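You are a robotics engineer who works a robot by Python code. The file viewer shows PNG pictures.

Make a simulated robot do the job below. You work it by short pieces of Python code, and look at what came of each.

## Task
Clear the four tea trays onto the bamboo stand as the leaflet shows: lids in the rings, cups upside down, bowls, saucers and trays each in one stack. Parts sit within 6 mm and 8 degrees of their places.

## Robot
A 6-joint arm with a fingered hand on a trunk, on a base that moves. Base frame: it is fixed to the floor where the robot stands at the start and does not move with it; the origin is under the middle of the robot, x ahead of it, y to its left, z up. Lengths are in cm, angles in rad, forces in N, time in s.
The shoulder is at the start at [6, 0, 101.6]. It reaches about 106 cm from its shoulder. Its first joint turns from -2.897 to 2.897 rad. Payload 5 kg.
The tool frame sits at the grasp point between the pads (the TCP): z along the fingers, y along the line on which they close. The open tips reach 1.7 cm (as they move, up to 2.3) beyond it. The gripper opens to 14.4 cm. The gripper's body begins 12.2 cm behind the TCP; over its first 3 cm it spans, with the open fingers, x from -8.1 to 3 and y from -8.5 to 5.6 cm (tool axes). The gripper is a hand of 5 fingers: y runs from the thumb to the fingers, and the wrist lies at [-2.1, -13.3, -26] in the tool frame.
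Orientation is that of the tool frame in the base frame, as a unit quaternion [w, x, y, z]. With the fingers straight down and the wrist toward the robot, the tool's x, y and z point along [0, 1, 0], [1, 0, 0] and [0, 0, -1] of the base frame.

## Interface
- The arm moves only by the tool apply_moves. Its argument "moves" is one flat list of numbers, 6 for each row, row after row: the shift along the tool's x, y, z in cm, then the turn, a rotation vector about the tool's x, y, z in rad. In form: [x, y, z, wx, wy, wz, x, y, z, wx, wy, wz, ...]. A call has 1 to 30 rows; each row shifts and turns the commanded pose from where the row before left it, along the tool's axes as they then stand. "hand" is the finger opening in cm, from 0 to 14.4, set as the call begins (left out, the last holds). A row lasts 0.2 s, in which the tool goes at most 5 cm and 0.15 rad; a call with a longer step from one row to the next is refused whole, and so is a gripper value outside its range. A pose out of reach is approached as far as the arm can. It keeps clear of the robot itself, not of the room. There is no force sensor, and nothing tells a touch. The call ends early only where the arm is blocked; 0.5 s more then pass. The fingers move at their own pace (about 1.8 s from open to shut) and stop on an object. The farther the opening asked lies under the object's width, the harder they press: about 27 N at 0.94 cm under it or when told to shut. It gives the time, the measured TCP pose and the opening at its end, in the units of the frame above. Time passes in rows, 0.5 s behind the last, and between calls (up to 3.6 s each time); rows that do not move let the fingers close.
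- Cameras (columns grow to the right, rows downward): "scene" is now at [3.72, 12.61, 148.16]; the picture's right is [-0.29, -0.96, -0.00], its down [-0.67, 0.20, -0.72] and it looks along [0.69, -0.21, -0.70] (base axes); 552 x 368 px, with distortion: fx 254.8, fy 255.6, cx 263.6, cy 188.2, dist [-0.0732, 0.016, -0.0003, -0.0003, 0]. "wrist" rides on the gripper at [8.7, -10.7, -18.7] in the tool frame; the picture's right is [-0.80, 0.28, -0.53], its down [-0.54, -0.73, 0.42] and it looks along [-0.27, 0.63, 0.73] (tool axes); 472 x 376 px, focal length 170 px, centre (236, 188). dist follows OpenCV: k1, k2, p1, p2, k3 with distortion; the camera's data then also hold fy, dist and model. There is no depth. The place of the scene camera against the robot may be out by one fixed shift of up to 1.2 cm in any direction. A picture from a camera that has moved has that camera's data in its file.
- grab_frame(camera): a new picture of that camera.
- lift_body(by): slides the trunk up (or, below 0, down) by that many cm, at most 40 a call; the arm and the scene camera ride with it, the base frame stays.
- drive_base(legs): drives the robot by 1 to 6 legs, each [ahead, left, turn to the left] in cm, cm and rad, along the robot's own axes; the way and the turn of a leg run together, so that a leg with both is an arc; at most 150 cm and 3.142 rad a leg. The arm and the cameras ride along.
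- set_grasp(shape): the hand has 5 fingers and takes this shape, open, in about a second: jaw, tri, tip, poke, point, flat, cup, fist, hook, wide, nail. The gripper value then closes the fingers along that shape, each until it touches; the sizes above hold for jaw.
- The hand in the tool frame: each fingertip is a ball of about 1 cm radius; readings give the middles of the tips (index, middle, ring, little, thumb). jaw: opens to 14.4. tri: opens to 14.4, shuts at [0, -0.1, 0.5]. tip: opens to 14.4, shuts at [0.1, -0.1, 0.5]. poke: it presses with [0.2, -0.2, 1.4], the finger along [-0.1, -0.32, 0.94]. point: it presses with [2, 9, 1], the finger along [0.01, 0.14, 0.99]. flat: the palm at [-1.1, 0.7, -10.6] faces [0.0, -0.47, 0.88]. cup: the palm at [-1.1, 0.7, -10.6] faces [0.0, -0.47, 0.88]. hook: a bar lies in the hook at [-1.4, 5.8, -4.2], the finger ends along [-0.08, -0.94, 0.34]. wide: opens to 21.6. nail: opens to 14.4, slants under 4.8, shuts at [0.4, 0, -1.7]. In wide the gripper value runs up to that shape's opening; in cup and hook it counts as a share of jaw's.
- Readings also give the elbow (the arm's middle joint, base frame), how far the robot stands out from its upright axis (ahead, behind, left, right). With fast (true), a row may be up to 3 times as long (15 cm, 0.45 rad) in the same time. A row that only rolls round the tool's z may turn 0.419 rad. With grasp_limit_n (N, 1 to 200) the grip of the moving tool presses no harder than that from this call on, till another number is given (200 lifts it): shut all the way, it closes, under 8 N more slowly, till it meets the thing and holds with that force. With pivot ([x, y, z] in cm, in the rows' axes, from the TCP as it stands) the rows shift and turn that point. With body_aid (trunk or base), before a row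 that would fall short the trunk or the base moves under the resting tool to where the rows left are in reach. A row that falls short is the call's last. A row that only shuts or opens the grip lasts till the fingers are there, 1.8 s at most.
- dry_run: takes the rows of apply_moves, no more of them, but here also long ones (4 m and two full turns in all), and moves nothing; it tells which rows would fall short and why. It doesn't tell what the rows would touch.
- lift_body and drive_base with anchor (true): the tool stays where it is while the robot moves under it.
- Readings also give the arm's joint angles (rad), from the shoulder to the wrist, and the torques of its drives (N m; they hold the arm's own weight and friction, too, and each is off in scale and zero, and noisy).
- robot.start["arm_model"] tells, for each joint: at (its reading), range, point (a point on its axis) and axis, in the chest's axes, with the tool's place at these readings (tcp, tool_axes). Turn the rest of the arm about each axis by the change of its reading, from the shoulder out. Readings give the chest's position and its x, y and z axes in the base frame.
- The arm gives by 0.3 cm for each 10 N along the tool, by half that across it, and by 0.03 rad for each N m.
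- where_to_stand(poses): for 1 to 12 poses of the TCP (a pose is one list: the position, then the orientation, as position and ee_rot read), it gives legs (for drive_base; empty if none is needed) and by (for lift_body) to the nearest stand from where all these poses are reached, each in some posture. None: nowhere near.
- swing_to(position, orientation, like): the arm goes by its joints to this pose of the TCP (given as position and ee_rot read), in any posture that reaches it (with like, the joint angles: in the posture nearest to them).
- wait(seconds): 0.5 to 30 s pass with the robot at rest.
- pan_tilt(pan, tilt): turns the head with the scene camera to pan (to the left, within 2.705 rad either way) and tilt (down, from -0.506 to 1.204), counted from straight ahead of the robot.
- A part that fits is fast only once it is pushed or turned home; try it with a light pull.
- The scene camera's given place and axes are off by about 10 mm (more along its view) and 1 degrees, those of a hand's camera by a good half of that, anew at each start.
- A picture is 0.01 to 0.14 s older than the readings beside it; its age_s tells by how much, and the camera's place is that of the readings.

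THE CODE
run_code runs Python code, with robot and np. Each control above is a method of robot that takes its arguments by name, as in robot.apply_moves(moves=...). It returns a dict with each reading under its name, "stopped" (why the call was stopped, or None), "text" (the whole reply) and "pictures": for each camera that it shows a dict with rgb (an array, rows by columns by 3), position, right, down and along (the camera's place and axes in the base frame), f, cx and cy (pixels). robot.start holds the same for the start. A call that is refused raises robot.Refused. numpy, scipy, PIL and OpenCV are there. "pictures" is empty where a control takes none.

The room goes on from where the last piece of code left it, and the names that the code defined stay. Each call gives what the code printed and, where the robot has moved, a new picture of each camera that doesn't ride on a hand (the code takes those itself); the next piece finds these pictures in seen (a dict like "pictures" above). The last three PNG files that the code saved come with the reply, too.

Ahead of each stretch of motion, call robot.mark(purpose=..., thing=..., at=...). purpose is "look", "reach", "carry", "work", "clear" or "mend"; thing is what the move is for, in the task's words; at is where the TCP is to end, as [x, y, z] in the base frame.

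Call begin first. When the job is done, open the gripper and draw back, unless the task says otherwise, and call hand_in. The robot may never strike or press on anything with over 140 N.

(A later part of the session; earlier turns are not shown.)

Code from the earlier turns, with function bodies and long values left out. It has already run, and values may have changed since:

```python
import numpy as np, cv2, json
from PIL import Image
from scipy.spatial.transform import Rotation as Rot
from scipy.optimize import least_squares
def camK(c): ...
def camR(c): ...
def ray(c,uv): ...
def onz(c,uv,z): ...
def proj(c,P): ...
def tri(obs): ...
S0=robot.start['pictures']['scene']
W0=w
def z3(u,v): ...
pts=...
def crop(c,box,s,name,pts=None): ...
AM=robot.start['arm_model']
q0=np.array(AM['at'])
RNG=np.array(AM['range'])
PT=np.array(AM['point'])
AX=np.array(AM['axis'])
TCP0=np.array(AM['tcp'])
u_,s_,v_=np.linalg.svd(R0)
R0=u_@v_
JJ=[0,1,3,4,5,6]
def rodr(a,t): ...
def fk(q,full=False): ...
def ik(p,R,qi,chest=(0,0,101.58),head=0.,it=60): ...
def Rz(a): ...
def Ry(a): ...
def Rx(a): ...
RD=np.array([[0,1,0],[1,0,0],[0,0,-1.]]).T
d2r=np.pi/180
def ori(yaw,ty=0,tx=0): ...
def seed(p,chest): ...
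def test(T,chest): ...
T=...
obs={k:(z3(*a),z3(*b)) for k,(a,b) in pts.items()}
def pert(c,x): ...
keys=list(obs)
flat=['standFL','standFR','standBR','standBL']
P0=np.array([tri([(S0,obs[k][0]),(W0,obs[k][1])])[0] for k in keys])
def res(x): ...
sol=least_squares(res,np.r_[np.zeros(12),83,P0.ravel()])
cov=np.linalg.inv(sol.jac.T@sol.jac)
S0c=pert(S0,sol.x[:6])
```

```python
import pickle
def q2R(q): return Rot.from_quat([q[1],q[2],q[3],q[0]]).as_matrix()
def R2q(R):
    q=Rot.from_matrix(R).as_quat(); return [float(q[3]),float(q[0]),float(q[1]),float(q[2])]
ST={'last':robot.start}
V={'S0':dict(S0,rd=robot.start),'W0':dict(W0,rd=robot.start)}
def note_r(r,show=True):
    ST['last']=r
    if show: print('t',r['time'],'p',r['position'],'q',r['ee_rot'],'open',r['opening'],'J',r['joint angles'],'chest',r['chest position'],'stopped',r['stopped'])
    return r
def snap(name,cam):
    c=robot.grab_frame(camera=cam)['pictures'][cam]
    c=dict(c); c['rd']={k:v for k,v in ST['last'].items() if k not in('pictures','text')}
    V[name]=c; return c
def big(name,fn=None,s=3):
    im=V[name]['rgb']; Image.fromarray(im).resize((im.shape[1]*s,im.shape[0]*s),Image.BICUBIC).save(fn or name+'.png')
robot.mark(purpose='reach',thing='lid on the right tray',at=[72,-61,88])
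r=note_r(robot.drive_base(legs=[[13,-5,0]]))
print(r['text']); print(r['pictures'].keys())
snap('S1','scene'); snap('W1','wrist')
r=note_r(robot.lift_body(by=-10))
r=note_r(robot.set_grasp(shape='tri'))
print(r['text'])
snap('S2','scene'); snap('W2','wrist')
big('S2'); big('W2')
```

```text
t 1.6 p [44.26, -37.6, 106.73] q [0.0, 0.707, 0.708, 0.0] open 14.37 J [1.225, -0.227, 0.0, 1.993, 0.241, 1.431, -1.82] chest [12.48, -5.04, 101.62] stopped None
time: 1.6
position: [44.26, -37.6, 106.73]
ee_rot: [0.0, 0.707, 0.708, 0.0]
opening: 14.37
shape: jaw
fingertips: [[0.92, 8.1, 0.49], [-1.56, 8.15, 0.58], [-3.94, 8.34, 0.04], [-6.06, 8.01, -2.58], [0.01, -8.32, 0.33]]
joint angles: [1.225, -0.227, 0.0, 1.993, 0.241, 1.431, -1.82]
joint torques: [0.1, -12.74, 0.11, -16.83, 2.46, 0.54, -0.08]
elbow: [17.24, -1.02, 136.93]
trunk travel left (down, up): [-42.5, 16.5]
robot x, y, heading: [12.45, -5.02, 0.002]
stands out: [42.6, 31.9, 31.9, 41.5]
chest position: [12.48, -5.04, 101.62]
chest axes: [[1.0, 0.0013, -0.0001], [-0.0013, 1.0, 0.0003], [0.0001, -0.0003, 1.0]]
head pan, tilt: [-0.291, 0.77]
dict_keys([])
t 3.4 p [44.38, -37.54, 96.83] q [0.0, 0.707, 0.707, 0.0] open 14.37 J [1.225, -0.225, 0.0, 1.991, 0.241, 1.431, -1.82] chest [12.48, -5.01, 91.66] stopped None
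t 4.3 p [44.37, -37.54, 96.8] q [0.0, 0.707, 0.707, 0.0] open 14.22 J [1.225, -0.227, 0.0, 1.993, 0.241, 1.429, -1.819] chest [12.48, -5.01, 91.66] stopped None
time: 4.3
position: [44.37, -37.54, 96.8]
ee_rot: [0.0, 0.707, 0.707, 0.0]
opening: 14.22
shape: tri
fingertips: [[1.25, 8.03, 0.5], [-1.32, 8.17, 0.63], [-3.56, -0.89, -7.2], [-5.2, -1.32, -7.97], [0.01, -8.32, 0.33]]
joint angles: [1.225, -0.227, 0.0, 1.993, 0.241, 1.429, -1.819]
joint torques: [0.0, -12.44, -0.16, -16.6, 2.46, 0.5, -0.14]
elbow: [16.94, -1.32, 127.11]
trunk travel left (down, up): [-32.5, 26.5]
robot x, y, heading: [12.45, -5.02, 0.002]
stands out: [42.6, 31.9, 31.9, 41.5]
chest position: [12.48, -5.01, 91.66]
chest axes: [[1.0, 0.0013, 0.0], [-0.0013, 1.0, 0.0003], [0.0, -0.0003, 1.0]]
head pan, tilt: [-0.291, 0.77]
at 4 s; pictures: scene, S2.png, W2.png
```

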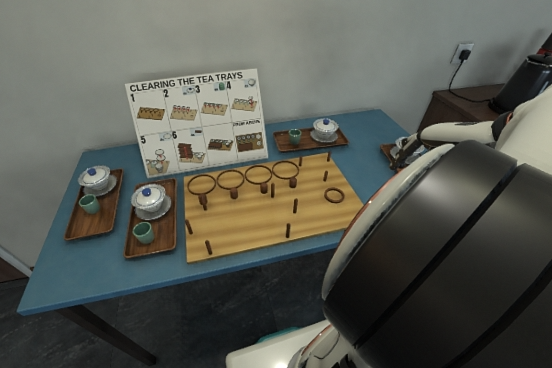

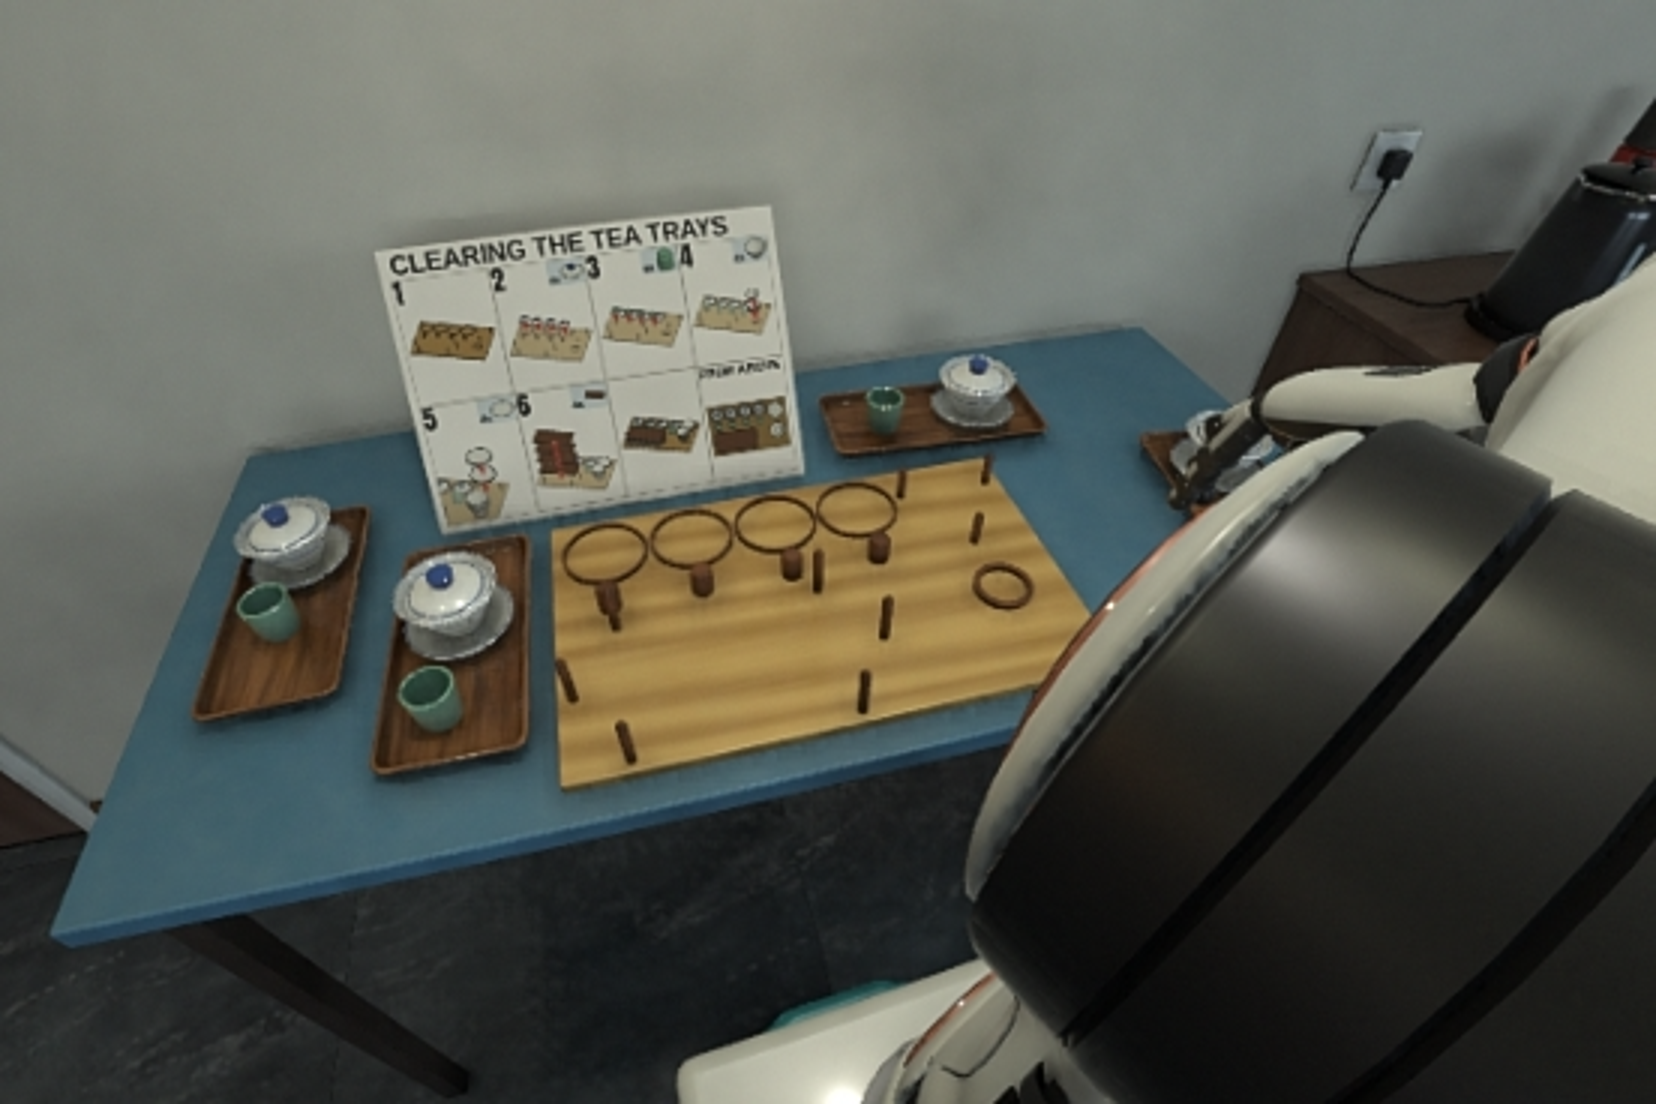

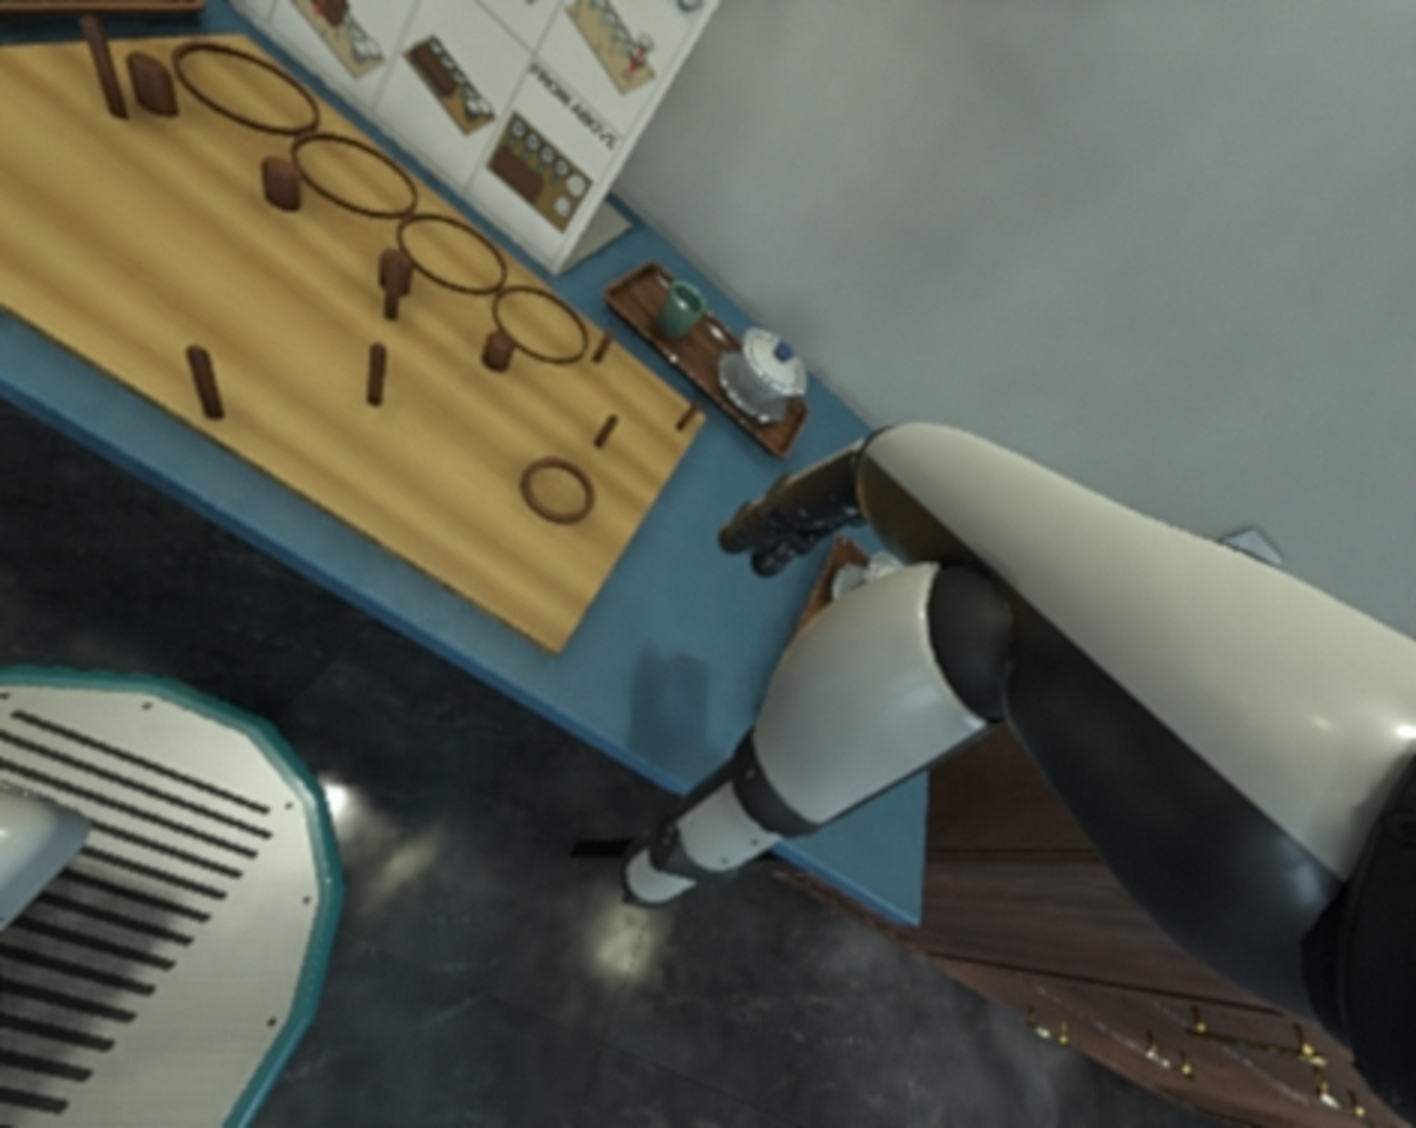

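```python
from scipy.spatial.transform import Slerp
CMD={'p':np.array(ST['last']['position'],float),'R':RD.copy()}
def plan(wps,acc=1.6,p0=None,R0_=None,wmax=0.135):
    """wps: list of (pos,R,blend,speed cm/row). returns list of poses, one per row"""
    P=[CMD['p'] if p0 is None else p0]+[np.array(w[0],float) for w in wps]
    Rs=[CMD['R'] if R0_ is None else R0_]
    for w in wps: Rs.append(Rs[-1] if w[1] is None else w[1])
    bl=[0]+[w[2] if len(w)>2 else 0 for w in wps]; sp=[w[3] if len(w)>3 else 4.5 for w in wps]
    n=len(wps); sl=Slerp(np.arange(n+1),Rot.from_matrix(np.array(Rs)))
    L=[max(np.linalg.norm(P[i+1]-P[i]),20*Rot.from_matrix(Rs[i].T@Rs[i+1]).magnitude(),1e-6) for i in range(n)]
    def lin(u):
        i=min(int(u),n-1); return P[i]+(P[i+1]-P[i])*(u-i)
    U=[];X=[]
    for i in range(n):
        a=min(bl[i]/L[i],.5) if i>0 else 0; b=min(bl[i+1]/L[i],.5) if i<n-1 else 0
        for u in np.linspace(i+a,i+1-b,max(4,int(L[i]*8))): U.append(u); X.append(lin(u))
        if i<n-1 and bl[i+1]>0:
            c=min(bl[i+1]/L[i+1],.5); A=lin(i+1-b); B=P[i+1]; C=lin(i+1+c)
            for t in np.linspace(0,1,60)[1:-1]:
                X.append((1-t)**2*A+2*t*(1-t)*B+t*t*C); U.append((1-t)**2*(i+1-b)+2*t*(1-t)*(i+1)+t*t*(i+1+c))
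    U=np.clip(np.array(U),0,n);X=np.array(X);RR=sl(U)
    ds=np.linalg.norm(np.diff(X,axis=0),axis=1); dr=(RR[:-1].inv()*RR[1:]).magnitude()
    dl=np.maximum(np.maximum(ds,dr*4.5/wmax),1e-9)
    vm=np.array([sp[min(int((U[i]+U[i+1])/2),n-1)] for i in range(len(dl))])
    v=np.r_[0.3,np.minimum(vm[:-1],vm[1:]),0.15]
    for i in range(1,len(v)): v[i]=min(v[i],np.sqrt(v[i-1]**2+2*acc*dl[i-1]))
    for i in range(len(v)-2,-1,-1): v[i]=min(v[i],np.sqrt(v[i+1]**2+2*acc*dl[i]))
    t=np.r_[0,np.cumsum(dl/((v[:-1]+v[1:])/2))]
    N=max(1,int(np.ceil(t[-1]))); ts=np.arange(1,N+1)*t[-1]/N
    return [(np.array([np.interp(x,t,X[:,k]) for k in range(3)]),sl([min(n,np.interp(x,t,U))])[0].as_matrix()) for x in ts]
def rows_of(poses,p=None,R=None):
    p=CMD['p'] if p is None else p; R=CMD['R'] if R is None else R
    out=[]
    for pp,RR in poses:
        out+= [float(x) for x in np.r_[R.T@(pp-p),Rot.from_matrix(R.T@RR).as_rotvec()]]; p,R=pp,RR
    return out
def simq(poses,q=None):
    q=np.array(ST['last']['joint angles'] if q is None else q); ch=np.array(ST['last']['chest position']); Q=[];E=[]
    for p,R in poses:
        q,e=ik(p,R,q,ch); Q.append(q);E.append(e)
    Q=np.array(Q)
    return Q,max(E)
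def chk(poses,q=None):
    Q,e=simq(poses,q)
    print('rows',len(poses),'ik err',round(e,2),'max dq',np.abs(np.diff(Q,axis=0)).max(0) if len(Q)>1 else 0,'min|J6|',round(np.abs(Q[:,5]).min(),2),'end',Q[-1])
    return Q[-1],e
def run(poses,hand=None,**kw):
    if hand is not None: kw['hand']=hand
    for i in range(0,len(poses),30):
        part=poses[i:i+30]
        r=robot.apply_moves(moves=rows_of(part),**kw); ST['last']=r
        if r['stopped']:
            print('STOPPED',r['text']); CMD['p']=np.array(r['position'],float); CMD['R']=q2R(r['ee_rot']); raise RuntimeError('stopped')
        CMD['p'],CMD['R']=part[-1]
    e=np.array(r['position'])-CMD['p']; er=Rot.from_matrix(q2R(r['ee_rot'])@CMD['R'].T).as_rotvec()
    print('t',r['time'],'p',r['position'],'err',e,'rot err deg',er/d2r,'open',r['opening'],'J',r['joint angles'],'tau',r['joint torques'],'chest z',r['chest position'][2])
    return r
def go(wps,hand=None,acc=1.6,**kw):
    ps=plan(wps,acc); Q,e=simq(ps)
    assert e<0.3,('ik',e)
    return run(ps,hand,**kw)
def grip(hand,**kw): return run([(CMD['p'],CMD['R'])],hand,**kw)
ps=plan([((70,-37.5,97),ori(-12))]); chk(ps)
robot.mark(purpose='reach',thing='lid on the far right tray',at=[92,-38,87])
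r=run(ps,hand=5.0)
print(r['text']); print(r['pictures'].keys())
snap('S3','scene'); snap('W3','wrist'); big('S3'); big('W3')
```

```text
rows 9 ik err 0.0 max dq [0.09 0.07 0.   0.07 0.04 0.09 0.15] min|J6| 0.99 end [ 0.7   0.13  0.    1.61  0.12  0.99 -0.93]
t 7.1 p [70.04, -37.49, 97.11] err [0.04 0.01 0.11] rot err deg [0.25 0.06 0.39] open 4.98 J [0.703, 0.129, 0.0, 1.611, 0.124, 1.002, -0.937] tau [0.41, -22.66, -0.04, -17.88, 1.33, -1.19, -0.09] chest z 91.65
time: 7.1
position: [70.04, -37.49, 97.11]
ee_rot: [-0.002, 0.775, 0.632, 0.001]
opening: 4.98
shape: tri
fingertips: [[1.19, 3.46, 0.54], [-1.35, 3.52, 0.57], [-3.49, -1.09, -7.73], [-5.19, -1.18, -8.79], [-0.03, -3.7, 0.34]]
joint angles: [0.703, 0.129, 0.0, 1.611, 0.124, 1.002, -0.937]
joint torques: [0.41, -22.66, -0.04, -17.88, 1.33, -1.19, -0.09]
elbow: [25.03, -10.3, 126.16]
joints allow a turn about the tool's z of: [2.443, -1.396]
trunk travel left (down, up): [-32.5, 26.5]
robot x, y, heading: [12.45, -5.02, 0.002]
stands out: [65.8, 31.9, 31.9, 42.0]
chest position: [12.53, -5.05, 91.65]
chest axes: [[1.0, 0.0014, -0.0006], [-0.0014, 1.0, 0.0004], [0.0006, -0.0004, 1.0]]
head pan, tilt: [-0.291, 0.77]
dict_keys([])
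at 7 s; pictures: scene, S3.png, W3.png
```

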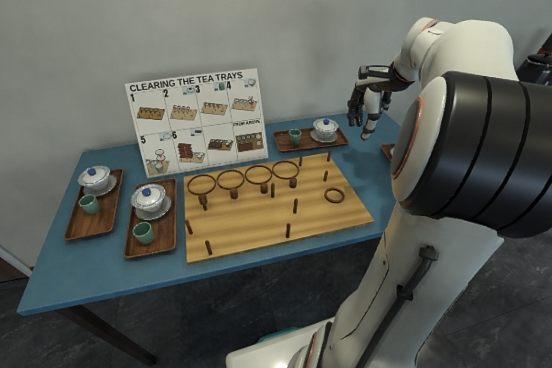

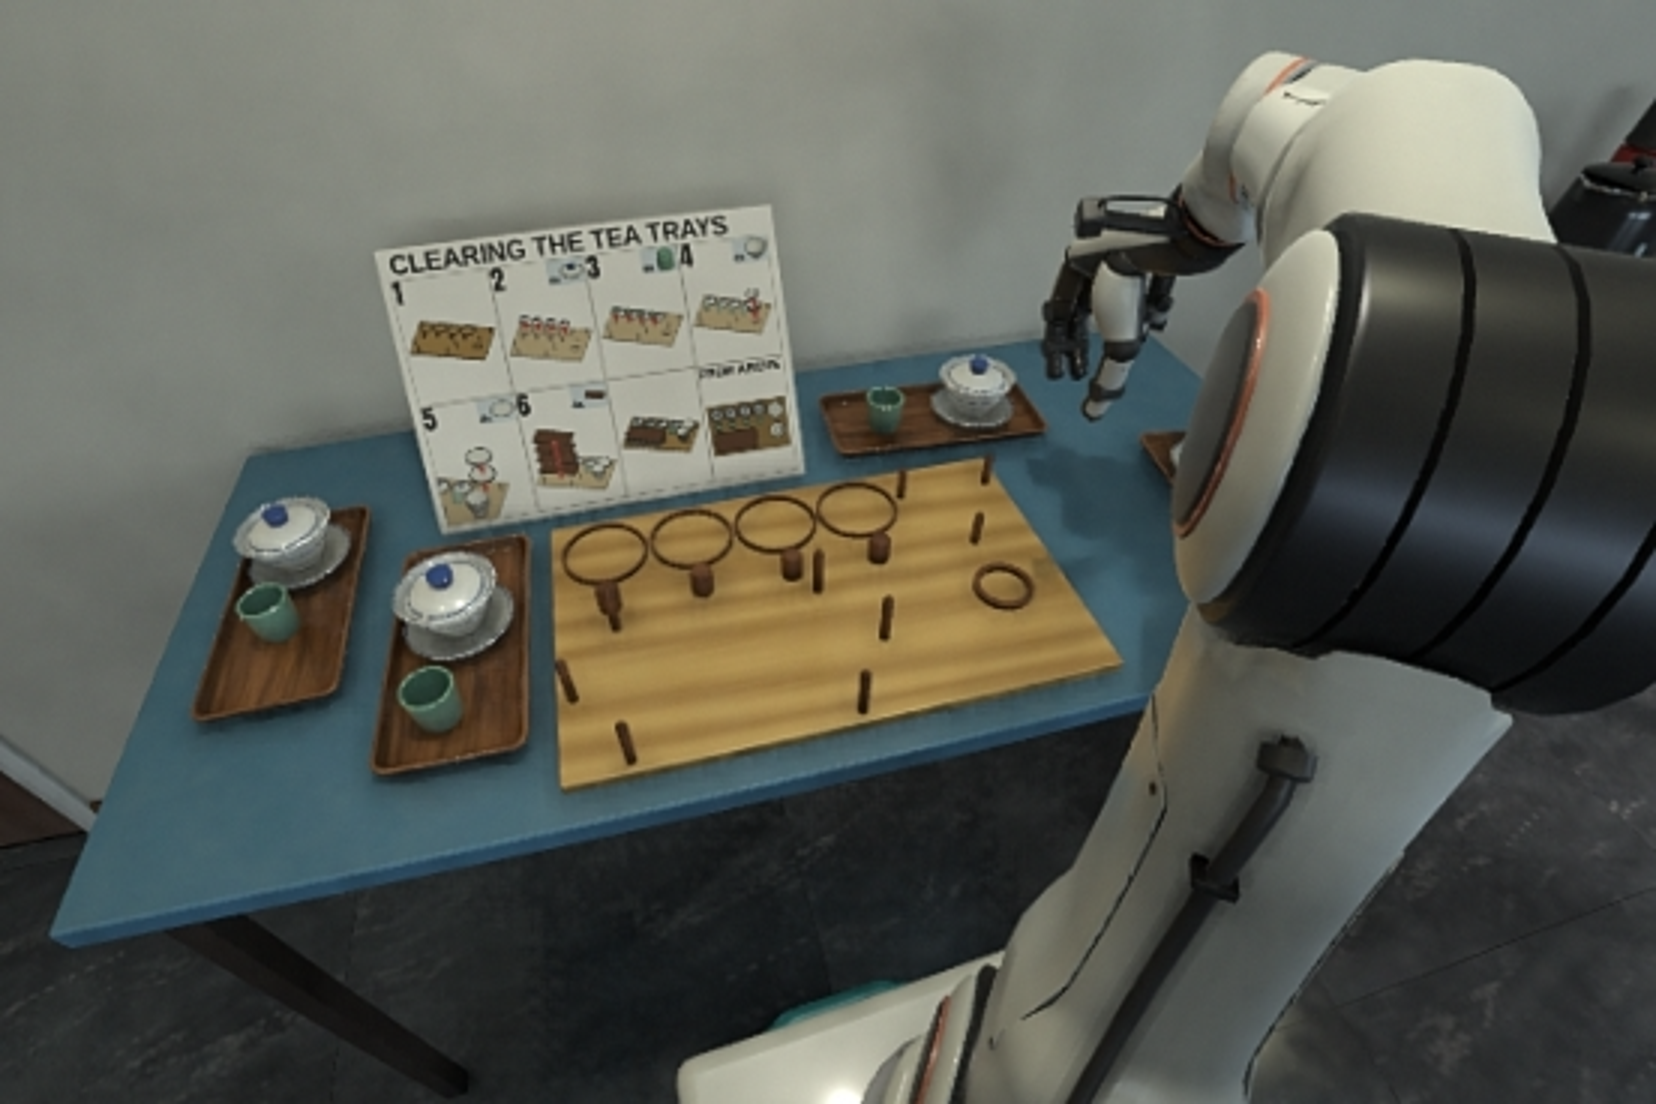

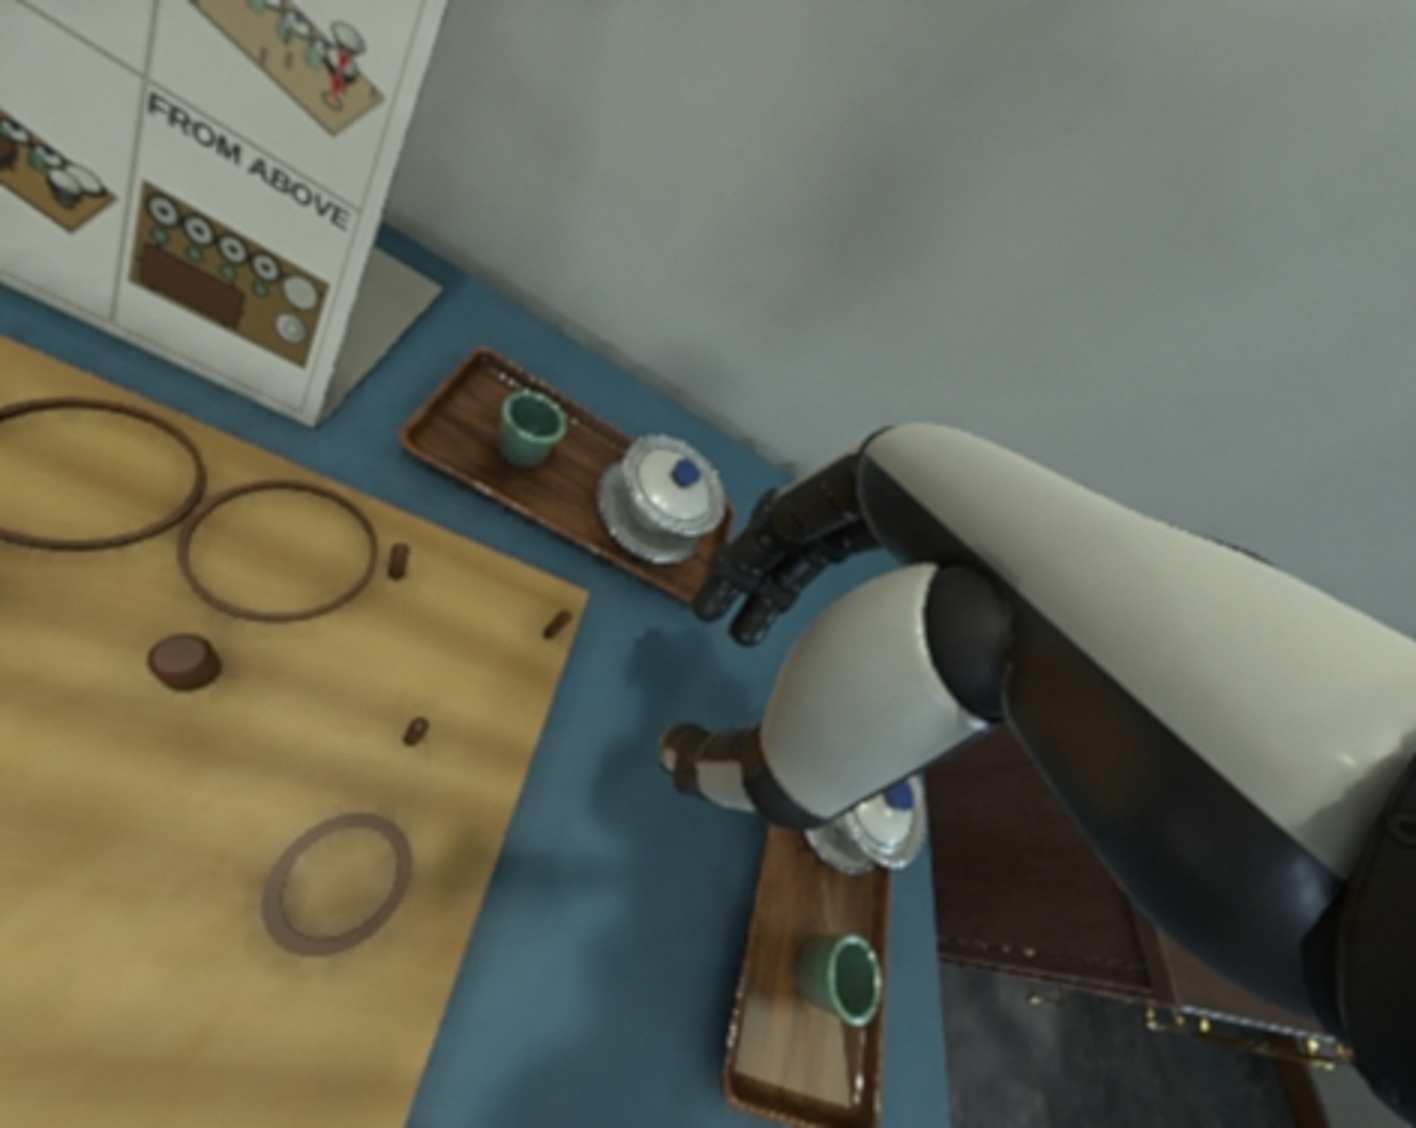

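```python
from scipy.ndimage import map_coordinates, gaussian_filter, gaussian_filter1d
import scipy.sparse as sps, scipy.sparse.linalg as spl
PAR={}; PRI={}
def addp(n,v,sd=None):
    PAR[n]=np.atleast_1d(np.array(v,float)).copy(); PRI[n]=(PAR[n].copy(),np.broadcast_to(np.array(100. if sd is None else sd,float),PAR[n].shape).copy())
addp('cS',np.zeros(6),[1,1,1.2,.9*d2r,.9*d2r,.9*d2r]); addp('cW',np.zeros(6),[.4,.4,.6,.5*d2r,.5*d2r,.5*d2r])
addp('fW',[0],0.003); addp('fS',[0],0.003)
def regview(v,sp=.04,sr=.07):
    if 'v'+v not in PAR: addp('v'+v,np.zeros(6),[sp]*3+[sr*d2r]*3)
    if 'R' not in V[v]: V[v]['R']=camR(V[v]); V[v]['KD']=camK(V[v])
def vdeps(v): return ['c'+v[0],'f'+v[0],'v'+v]
def rv(w):
    t=np.sqrt(w@w)
    return np.eye(3) if t<1e-12 else rodr(w,t)
def cam(v):
    regview(v); c=V[v]; x=PAR['c'+v[0]]+PAR['v'+v]
    R=c['R']@rv(x[3:]); f=1+PAR['f'+v[0]][0]
    d={'position':np.array(c['position'])+c['R']@x[:3],'right':R[:,0],'down':R[:,1],'along':R[:,2],'f':c['f']*f,'fy':c.get('fy',c['f'])*f,'cx':c['cx']+PP[v[0]],'cy':c['cy']+PP[v[0]],'rgb':c['rgb'],'Rm':R}
    if 'dist' in c: d['dist']=c['dist']
    return d
PP={'S':0.,'W':0.}
_camR=camR
def camR(c):
    if 'Rm' in c: return c['Rm']
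    R=np.stack([c['right'],c['down'],c['along']],1).astype(float)
    u,s,vt=np.linalg.svd(R); return u@vt
PRIM={}   # name -> (deps, fn(cam)->Nx3, kind)
OBS={}    # (view,prim) -> dict(idx,m,n,sd)
def resid(key):
    v,pn=key; o=OBS[key]; c=cam(v); uv=proj(c,PRIM[pn][1](c)[o['idx']])
    if o['n'] is None: return ((uv-o['m'])/o['sd']).ravel()
    return ((uv-o['m'])*o['n']).sum(1)/o['sd']
def solve(free=None,keys=None,it=4,verbose=True,hub=1.5):
    keys=list(OBS) if keys is None else keys
    for k in keys: regview(k[0])
    dep={k:[d for d in vdeps(k[0])+PRIM[k[1]][0] if free is None or d in free] for k in keys}
    keys=[k for k in keys if dep[k]]
    names=sorted({d for k in keys for d in dep[k]}); off={};n=0
    for d in names: off[d]=n; n+=len(PAR[d])
    for _ in range(it):
        H=np.zeros((n,n)); g=np.zeros(n); tot=0;cnt=0
        for k in keys:
            r=resid(k); cols=[];J=[]
            for d in dep[k]:
                if d=='v'+k[0] and 'c'+k[0][0] in dep[k]:
                    J+=J[:6]; cols+=list(range(off[d],off[d]+6)); continue
                for i in range(len(PAR[d])):
                    PAR[d][i]+=1e-5; J.append((resid(k)-r)/1e-5); PAR[d][i]-=1e-5; cols.append(off[d]+i)
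            J=np.array(J).T; wt=1/(1+(r/hub/1.5)**2) if hub else np.ones(len(r))
            wt=wt*OBS[k].get('w',1.)
            H[np.ix_(cols,cols)]+=J.T@(J*wt[:,None]); g[cols]+=J.T@(r*wt); tot+=(np.minimum(r*r,9)).sum(); cnt+=len(r)
        for d in names:
            s=slice(off[d],off[d]+len(PAR[d])); m,sd=PRI[d]
            H[s,s]+=np.diag(1/sd**2); g[s]+=(PAR[d]-m)/sd**2
        dx=-np.linalg.solve(H,g)
        for d in names: PAR[d]+=dx[off[d]:off[d]+len(PAR[d])]
    C=np.linalg.inv(H); SD={d:np.sqrt(np.diag(C)[off[d]:off[d]+len(PAR[d])]) for d in names}
    if verbose: print('rms/sd',round(np.sqrt(tot/cnt),2),'n',cnt)
    return SD
def showcal(SD):
    for d in('cS','cW'): print(d,PAR[d][:3],PAR[d][3:]/d2r,'sd',SD[d][:3],SD[d][3:]/d2r)
    print('f',PAR['fS']*100,PAR['fW']*100)
def ptobs(v,pn,uv,sd=.5,i=0):
    OBS[(v,pn)]={'idx':np.array([i]),'m':np.array([uv],float),'n':None,'sd':sd}
def freept(n,P): addp(n,P); PRIM[n]=([n],lambda c,n=n:PAR[n][None],'pt')
def planept(n,P,zs):
    PRIM[n]=([P]+zs,lambda c,P=P,zs=zs:np.array([[PAR[P][0],PAR[P][1],sum(PAR[z][0] for z in zs)]]),'pt')
addp('zs',[80]); addp('hp',[5]); addp('hs',[3.5]); addp('hg',[2.5]); addp('hr',[.3]); addp('hb',[.4])
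for v in ('S0','W0'): regview(v,.15,.1)
clicks={'S3':{'FL':(561,787),'FR':(1122,662),'BR':(990,455),'BL':(551,529),'pA_b':(631,759),'pA_t':(621,724),'pB_b':(573,697),'pB_t':(561,662),'pC_b':(616,627),'pD_b':(818,589),'pD_t':(818,553),'pE_b':(884,635),'pE_t':(888,599),'pF_b':(863,709),'pF_t':(865,673),'sA_b':(901,495),'sA_t':(903,473),'sB_b':(985,481),'sB_t':(988,458),'sC_b':(975,540),'sC_t':(979,515),
 'g1_t':(607,588),'g2_b':(703,588),'g2_t':(701,570),'g3_b':(792,572),'g3_t':(791,555),'g4_b':(878,555),'g4_t':(879,539),'k1':(274,515),'k2':(439,576),'k3':(978,365),'leafBR':(804,472),'leafBL':(441,532),'leafTR':(770,206)},
'W2':{'FR':(557,653),'BR':(705,416),'BL':(244,34),'pC_b':(119,112),'pC_t':(92,22),'pD_b':(391,314),'pE_b':(375,400),'pE_t':(377,350),'pF_b':(213,411),'pF_t':(197,353),'sA_b':(597,357),'sA_t':(608,336),'sB_b':(681,426),'sB_t':(695,406),'sC_b':(600,442),'sC_t':(612,420),'g4_t':(500,343),'g4_b':(496,360),'g2_t':(279,169),'g2_b':(285,198),'g1_t':(147,67),'g1_b':(159,102),'k3':(783,351),'leafBR':(557,273)},
'W3':{'BR':(588,595),'sA_b':(397,571),'sA_t':(401,550),'sB_b':(551,631),'sB_t':(564,618),'sC_b':(410,736),'sC_t':(420,726),'g4_t':(178,654),'k3':(685,473),'k4':(899,795),'leafBR':(314,428)},
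'S0':{'FL':(621,717),'FR':(1069,622),'BR':(968,456),'BL':(598,518),'k1':(372,505),'k2':(515,552),'k3':(958,378),'k4':(1172,427),'leafBR':(809,469),'leafTR':(781,245),'leafBL':(506,520)},
'W0':{'FL':(100,243),'FR':(625,600),'BR':(721,433),'BL':(389,159),'k2':(208,33),'k3':(783,381),'leafBR':(609,324),'leafTR':(749,107),'leafBL':(313,79),'pA_b':(186,285),'pA_t':(175,233),'pB_b':(215,220),'pF_b':(412,438),'pF_t':(417,405),'pE_b':(502,427),'pE_t':(510,398)}}
PAR['cS'][:]=sol.x[:6]; PAR['cW'][:]=sol.x[6:12]
for n in ['FL','FR','BR','BL']:
    addp(n,onz(cam('S3'),z3(*clicks['S3'][n]),80)[:2]); planept(n,n,['zs'])
for n in ['pA','pB','pC','pD','pE','pF','sA','sB','sC','g1','g2','g3','g4']:
    addp(n,onz(cam('S3'),z3(*clicks['S3'].get(n+'_b',(610,607))),80)[:2]); planept(n+'_b',n,['zs']); planept(n+'_t',n,['zs','h'+n[0]])
for n,P in {'k1':(88,45,87),'k2':(74,27,87),'k3':(92,-38,87),'k4':(72,-61,87),'leafBR':(88,-13,79),'leafBL':(89,30,79),'leafTR':(103,-14,105)}.items(): freept(n,P)
for v in clicks:
    for n,uv in clicks[v].items(): ptobs(v,n,z3(*uv))
SD=solve(it=6,hub=3); showcal(SD)
for n in SD:
    if n[0] not in 'vcf': print(n,PAR[n],SD[n])
for k in OBS:
    r=resid(k)
    if np.abs(r).max()>2: print(k,r*.5)
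```

```text
rms/sd 0.69 n 192
cS [0.21 0.96 0.55] [-0.97 -0.41  0.87] sd [0.51 0.49 0.63] [0.25 0.26 0.24]
cW [ 0.05  0.03 -0.41] [-0.72 -0.06  0.33] sd [0.36 0.35 0.51] [0.19 0.21 0.23]
f [0.17] [-0.09]
BL [82.61 15.45] [0.6  0.56]
BR [ 79.43 -35.08] [0.42 0.4 ]
FL [50.86 17.15] [0.54 0.54]
FR [ 47.99 -33.09] [0.4  0.38]
g1 [69.49 10.78] [0.54 0.53]
g2 [68.99  1.57] [0.51 0.48]
g3 [68.37 -7.53] [0.49 0.46]
g4 [ 67.86 -16.73] [0.44 0.42]
hg [2.29] [0.07]
hp [4.96] [0.06]
hs [3.06] [0.09]
k1 [85.05 41.63 88.71] [1.87 0.99 1.38]
k2 [71.56 25.1  88.13] [0.63 0.59 0.53]
k3 [ 89.71 -38.39  87.6 ] [0.55 0.42 0.59]
k4 [ 69.43 -60.39  87.84] [0.41 0.58 0.64]
leafBL [87.06 27.69 80.6 ] [0.75 0.64 0.59]
leafBR [ 84.78 -14.17  80.36] [0.5  0.46 0.55]
leafTR [ 99.9  -15.06 106.16] [0.75 0.48 0.56]
pA [51.8  11.44] [0.52 0.51]
pB [59.43 15.51] [0.55 0.53]
pC [66.58 10.73] [0.54 0.53]
pD [65.36 -9.32] [0.47 0.44]
pE [ 57.7 -13.4] [0.44 0.42]
pF [50.69 -8.53] [0.45 0.43]
sA [ 76.27 -22.79] [0.43 0.41]
sB [ 75.68 -33.07] [0.41 0.39]
sC [ 67.06 -27.43] [0.41 0.39]
zs [81.5] [0.5]
('S3', 'BR') [-1.49  0.83]
('S0', 'BR') [-1.62  0.25]
at 7 s; pictures: none, as the robot has not moved
```

```python
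# nominal wrist camera in tool frame, from the pictures
def toolpose_rd(rd): return np.array(rd['position'],float),q2R(rd['ee_rot'])
L=[]
for v in V:
    if v[0]=='W':
        p_,R_=toolpose_rd(V[v]['rd']); regview(v); L.append((R_.T@(V[v]['position']-p_),R_.T@V[v]['R']))
        print(v,L[-1][0],Rot.from_matrix(L[-1][1]).as_rotvec()/d2r)
TC_p=np.mean([l[0] for l in L],0); TC_R=Rot.from_matrix(np.array([l[1] for l in L])).mean().as_matrix()
def toolpose(v):
    """tool pose at view v (refined through the wrist view of the same number)"""
    w_='W'+v[1:]
    if w_ not in V: return toolpose_rd(V[v]['rd'])
    regview(w_); c=V[w_]; x=PAR['v'+w_]; R=c['R']@rv(x[3:])@TC_R.T
    return np.array(c['position'])+c['R']@x[:3]-R@TC_p,R
def sph(c,C,r,n=48):
    d=C-c['position']; D=np.linalg.norm(d); d=d/D; a=np.cross(d,c['down']); a/=np.linalg.norm(a); b=np.cross(d,a)
    t=np.linspace(0,2*np.pi,n,endpoint=False)
    return C-d*r*r/D+r*np.sqrt(1-r*r/D/D)*(np.cos(t)[:,None]*a+np.sin(t)[:,None]*b)
def circ(C,r,n=72):
    t=np.linspace(0,2*np.pi,n,endpoint=False); return np.array(C,float)+r*np.c_[np.cos(t),np.sin(t),0*t]
def ov(v,box,s,curves=(),fn=None,gain=1.,dots=(),grid=False):
    c=cam(v); H_,W_=c['rgb'].shape[:2]
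    x0,y0,x1,y1=[int(round(b)) for b in box]
    im=cv2.copyMakeBorder(c['rgb'],300,300,300,300,cv2.BORDER_CONSTANT)[y0+300:y1+300,x0+300:x1+300].astype(np.float32)
    im=255*(np.clip(cv2.resize(im,None,fx=s,fy=s,interpolation=cv2.INTER_CUBIC),0,255)/255)**(1/gain)
    im=np.ascontiguousarray(im.astype(np.uint8))
    cols=[(255,0,0),(0,255,0),(255,255,0),(0,255,255),(255,0,255),(255,128,0)]
    for i,P in enumerate(curves):
        uv=(proj(c,np.array(P).reshape(-1,3))-[x0,y0]+.5)*s-.5
        for u in uv:
            if np.abs(u).max()<5000: cv2.circle(im,(int(round(u[0])),int(round(u[1]))),1 if len(uv)>3 else 3,cols[i%6],-1)
    for u in dots:
        u=(np.array(u)-[x0,y0]+.5)*s-.5; cv2.circle(im,(int(round(u[0])),int(round(u[1]))),1,(255,255,255),-1)
    cv2.putText(im,f'{v} {x0},{y0} x{s}',(3,14),0,.5,(255,255,0),1)
    if fn: Image.fromarray(im).save(fn)
    return im
def around(v,P,h): 
    u=np.round(proj(cam(v),P)); return (u[0]-h,u[1]-h,u[0]+h,u[1]+h)
def tile(ims,fn,nc=3):
    h=max(i.shape[0] for i in ims); w_=max(i.shape[1] for i in ims); nr=-(-len(ims)//nc)
    T_=np.zeros((h*nr,w_*min(nc,len(ims)),3),np.uint8)
    for k,i in enumerate(ims): T_[k//nc*h:k//nc*h+i.shape[0],k%nc*w_:k%nc*w_+i.shape[1]]=i
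    Image.fromarray(T_).save(fn)
def tips(v):
    p_,R_=toolpose(v); return np.array(V[v]['rd']['fingertips'])@R_.T+p_
ims=[]
for v,ii in [('W2',[0,1]),('W2',[4]),('W3',[0,1]),('W3',[4]),('S3',[0,1,4]),('S2',[0,1])]:
    T_=tips(v)[ii]; ims.append(ov(v,around(v,T_.mean(0),22),11,[sph(cam(v),t,1.) for t in T_],gain=1.6))
tile(ims,'a.png')
ov('S3',(335,50,425,150),11,fn='b.png',gain=1.5);
```

```text
W0 [  8.62 -10.64 -18.77] [-35.02  45.85 142.28]
W1 [  8.78 -10.55 -18.81] [-34.94  45.9  142.28]
W2 [  8.88 -10.64 -18.81] [-35.08  45.84 142.19]
W3 [  8.82 -10.77 -18.63] [-35.23  45.89 142.34]
at 7 s; pictures: a.png, b.png
```

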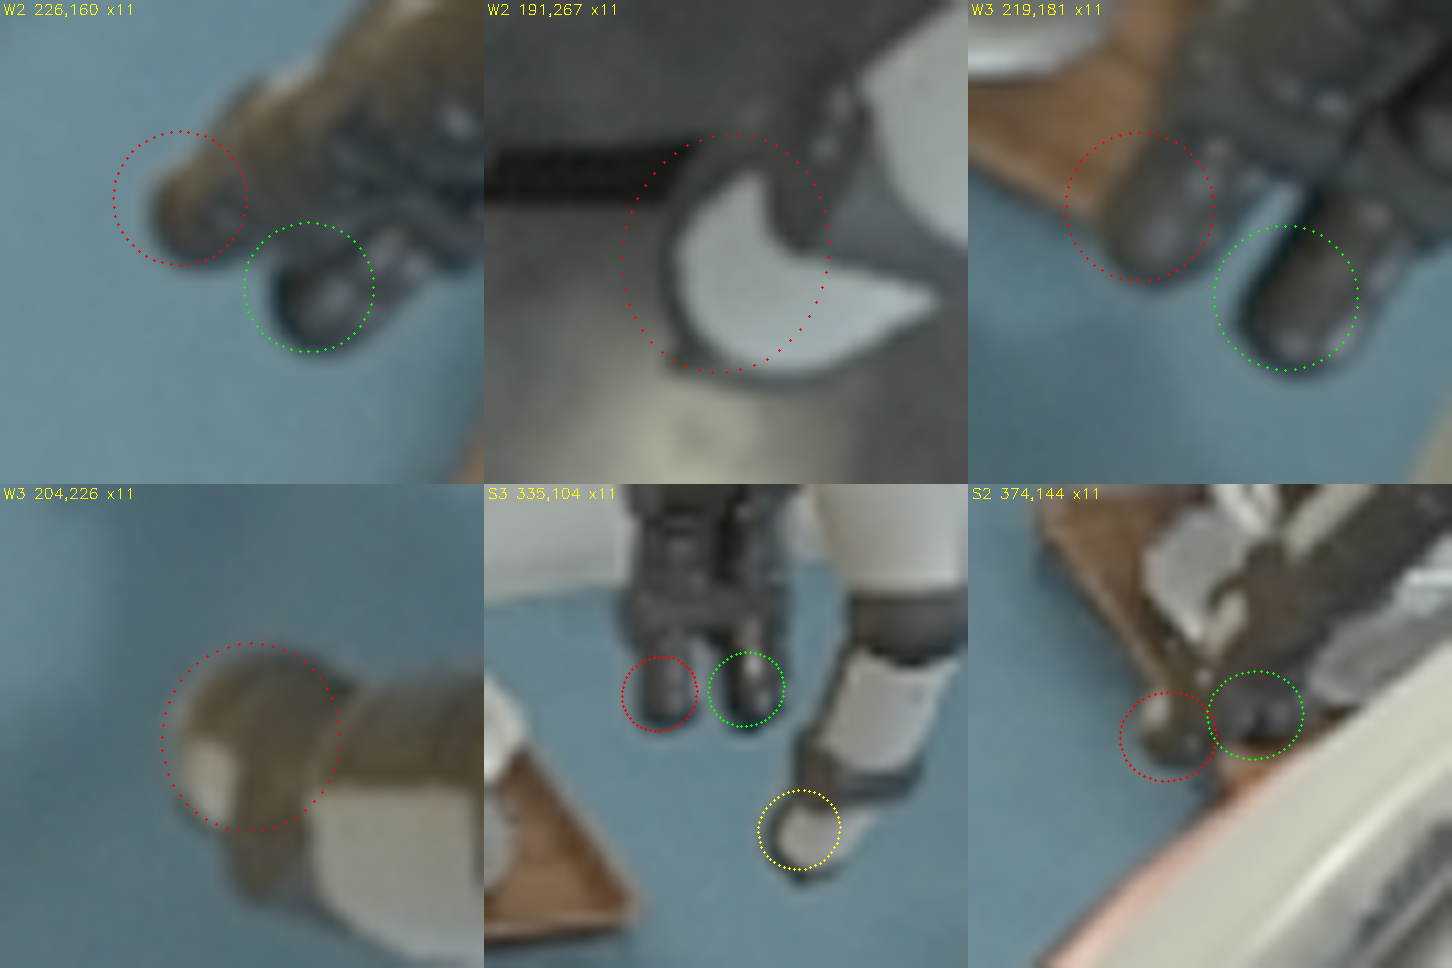

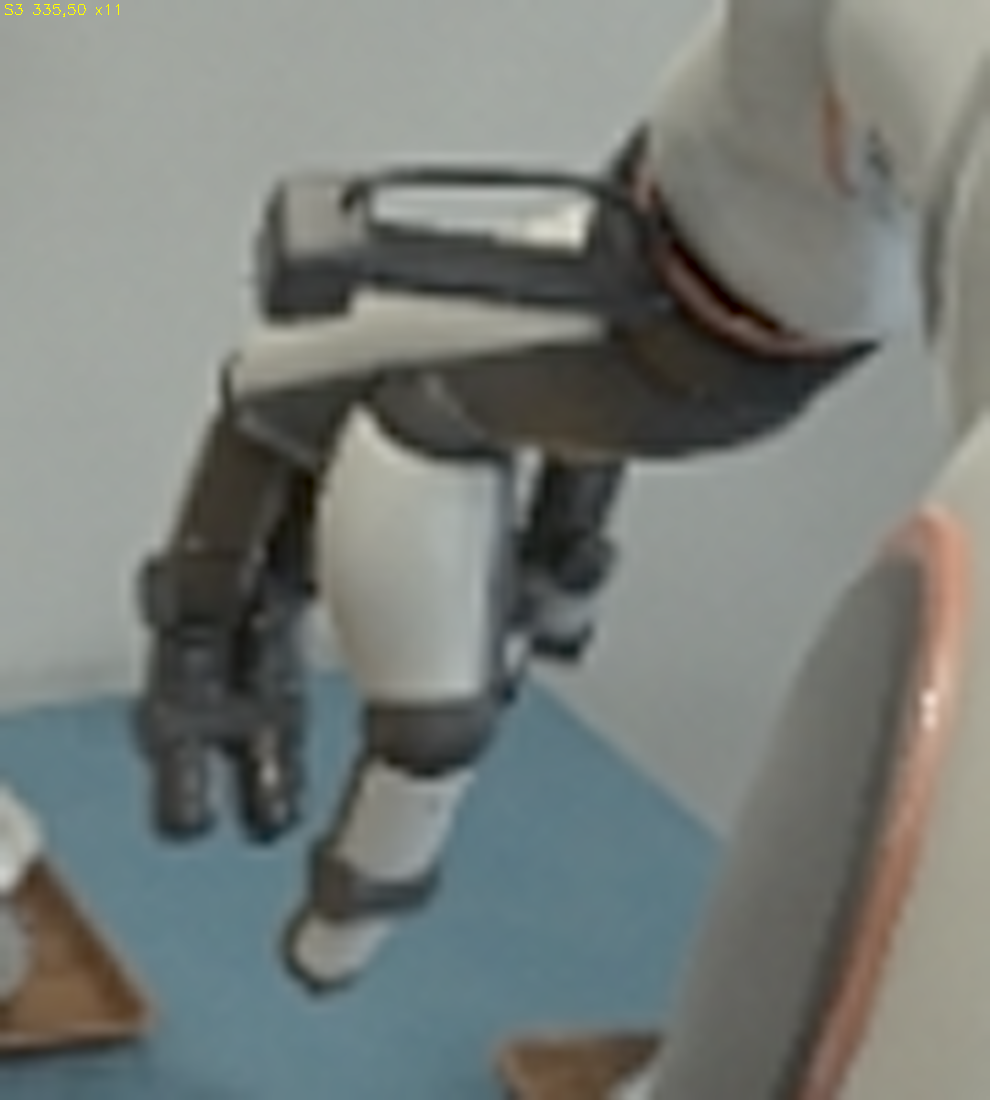

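```python
addp('tipoff',np.zeros(3),.15); addp('thoff',np.zeros(3),.2)
def tipobs(v,i,uv,sd=.7):
    pn=f'tip{i}_{v}'; o='thoff' if i==4 else 'tipoff'
    def fn(c,v=v,i=i,o=o):
        p_,R_=toolpose(v); return (R_@(np.array(V[v]['rd']['fingertips'][i])+PAR[o])+p_)[None]
    dep=[o]+(['vW'+v[1:]] if v[0]=='S' else [])
    regview('W'+v[1:]); PRIM[pn]=(dep,fn,'pt'); ptobs(v,pn,uv,sd)
def px(x0,y0,s,X,Y): return np.array([x0+(X+.5)/s-.5,y0+(Y+.5)/s-.5])
tipobs('W2',0,px(226,160,11,203,210)); tipobs('W2',1,px(226,160,11,325,300)); tipobs('W2',4,px(191,267,11,268,272),1.5)
tipobs('W3',0,px(219,181,11,192,228)); tipobs('W3',1,px(219,181,11,327,320)); tipobs('W3',4,px(204,226,11,268,255),1.2)
tipobs('S3',0,px(335,104,11,181,218)); tipobs('S3',1,px(335,104,11,264,219)); tipobs('S3',4,px(335,104,11,326,354)); tipobs('S2',0,px(374,144,11,210,246))
del OBS[('S3','BR')],OBS[('S0','BR')]
SD=solve(it=4,hub=3); showcal(SD)
for n in ['zs','k3','k4','tipoff','thoff']: print(n,PAR[n],SD[n])
K3=PAR['k3'].copy()
r=go([((K3[0],K3[1],K3[2]+5.0),ori(-25))],hand=4.6)
snap('S4','scene'); snap('W4','wrist'); big('W4')
ims=[ov(v,around(v,K3,45),8,[K3]+[sph(cam(v),t,1.) for t in tips(v)[[0,1,4]]],gain=1.2) for v in('W4','S4')]
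tile(ims,'a.png')
```

```text
rms/sd 0.59 n 208
cS [-0.37  1.18  0.37] [-0.79 -0.21  0.86] sd [0.38 0.36 0.43] [0.25 0.25 0.21]
cW [-0.18 -0.16 -0.58] [-0.66  0.04  0.32] sd [0.15 0.15 0.27] [0.17 0.19 0.2 ]
f [0.1] [-0.11]
zs [81.58] [0.22]
k3 [ 89.58 -38.05  87.92] [0.4  0.24 0.35]
k4 [ 69.59 -60.42  87.77] [0.25 0.51 0.47]
tipoff [-0.07 -0.01 -0.01] [0.12 0.13 0.13]
thoff [-0.03 -0.01  0.01] [0.14 0.15 0.17]
t 8.9 p [89.66, -38.03, 92.71] err [ 0.08  0.02 -0.21] rot err deg [0.23 0.28 0.35] open 4.62 J [0.471, 0.625, 0.0, 1.018, -0.234, 1.002, -0.319] tau [0.64, -33.96, 0.01, -18.51, 0.27, -1.85, -0.03] chest z 91.62
at 9 s; pictures: scene, W4.png, a.png
```

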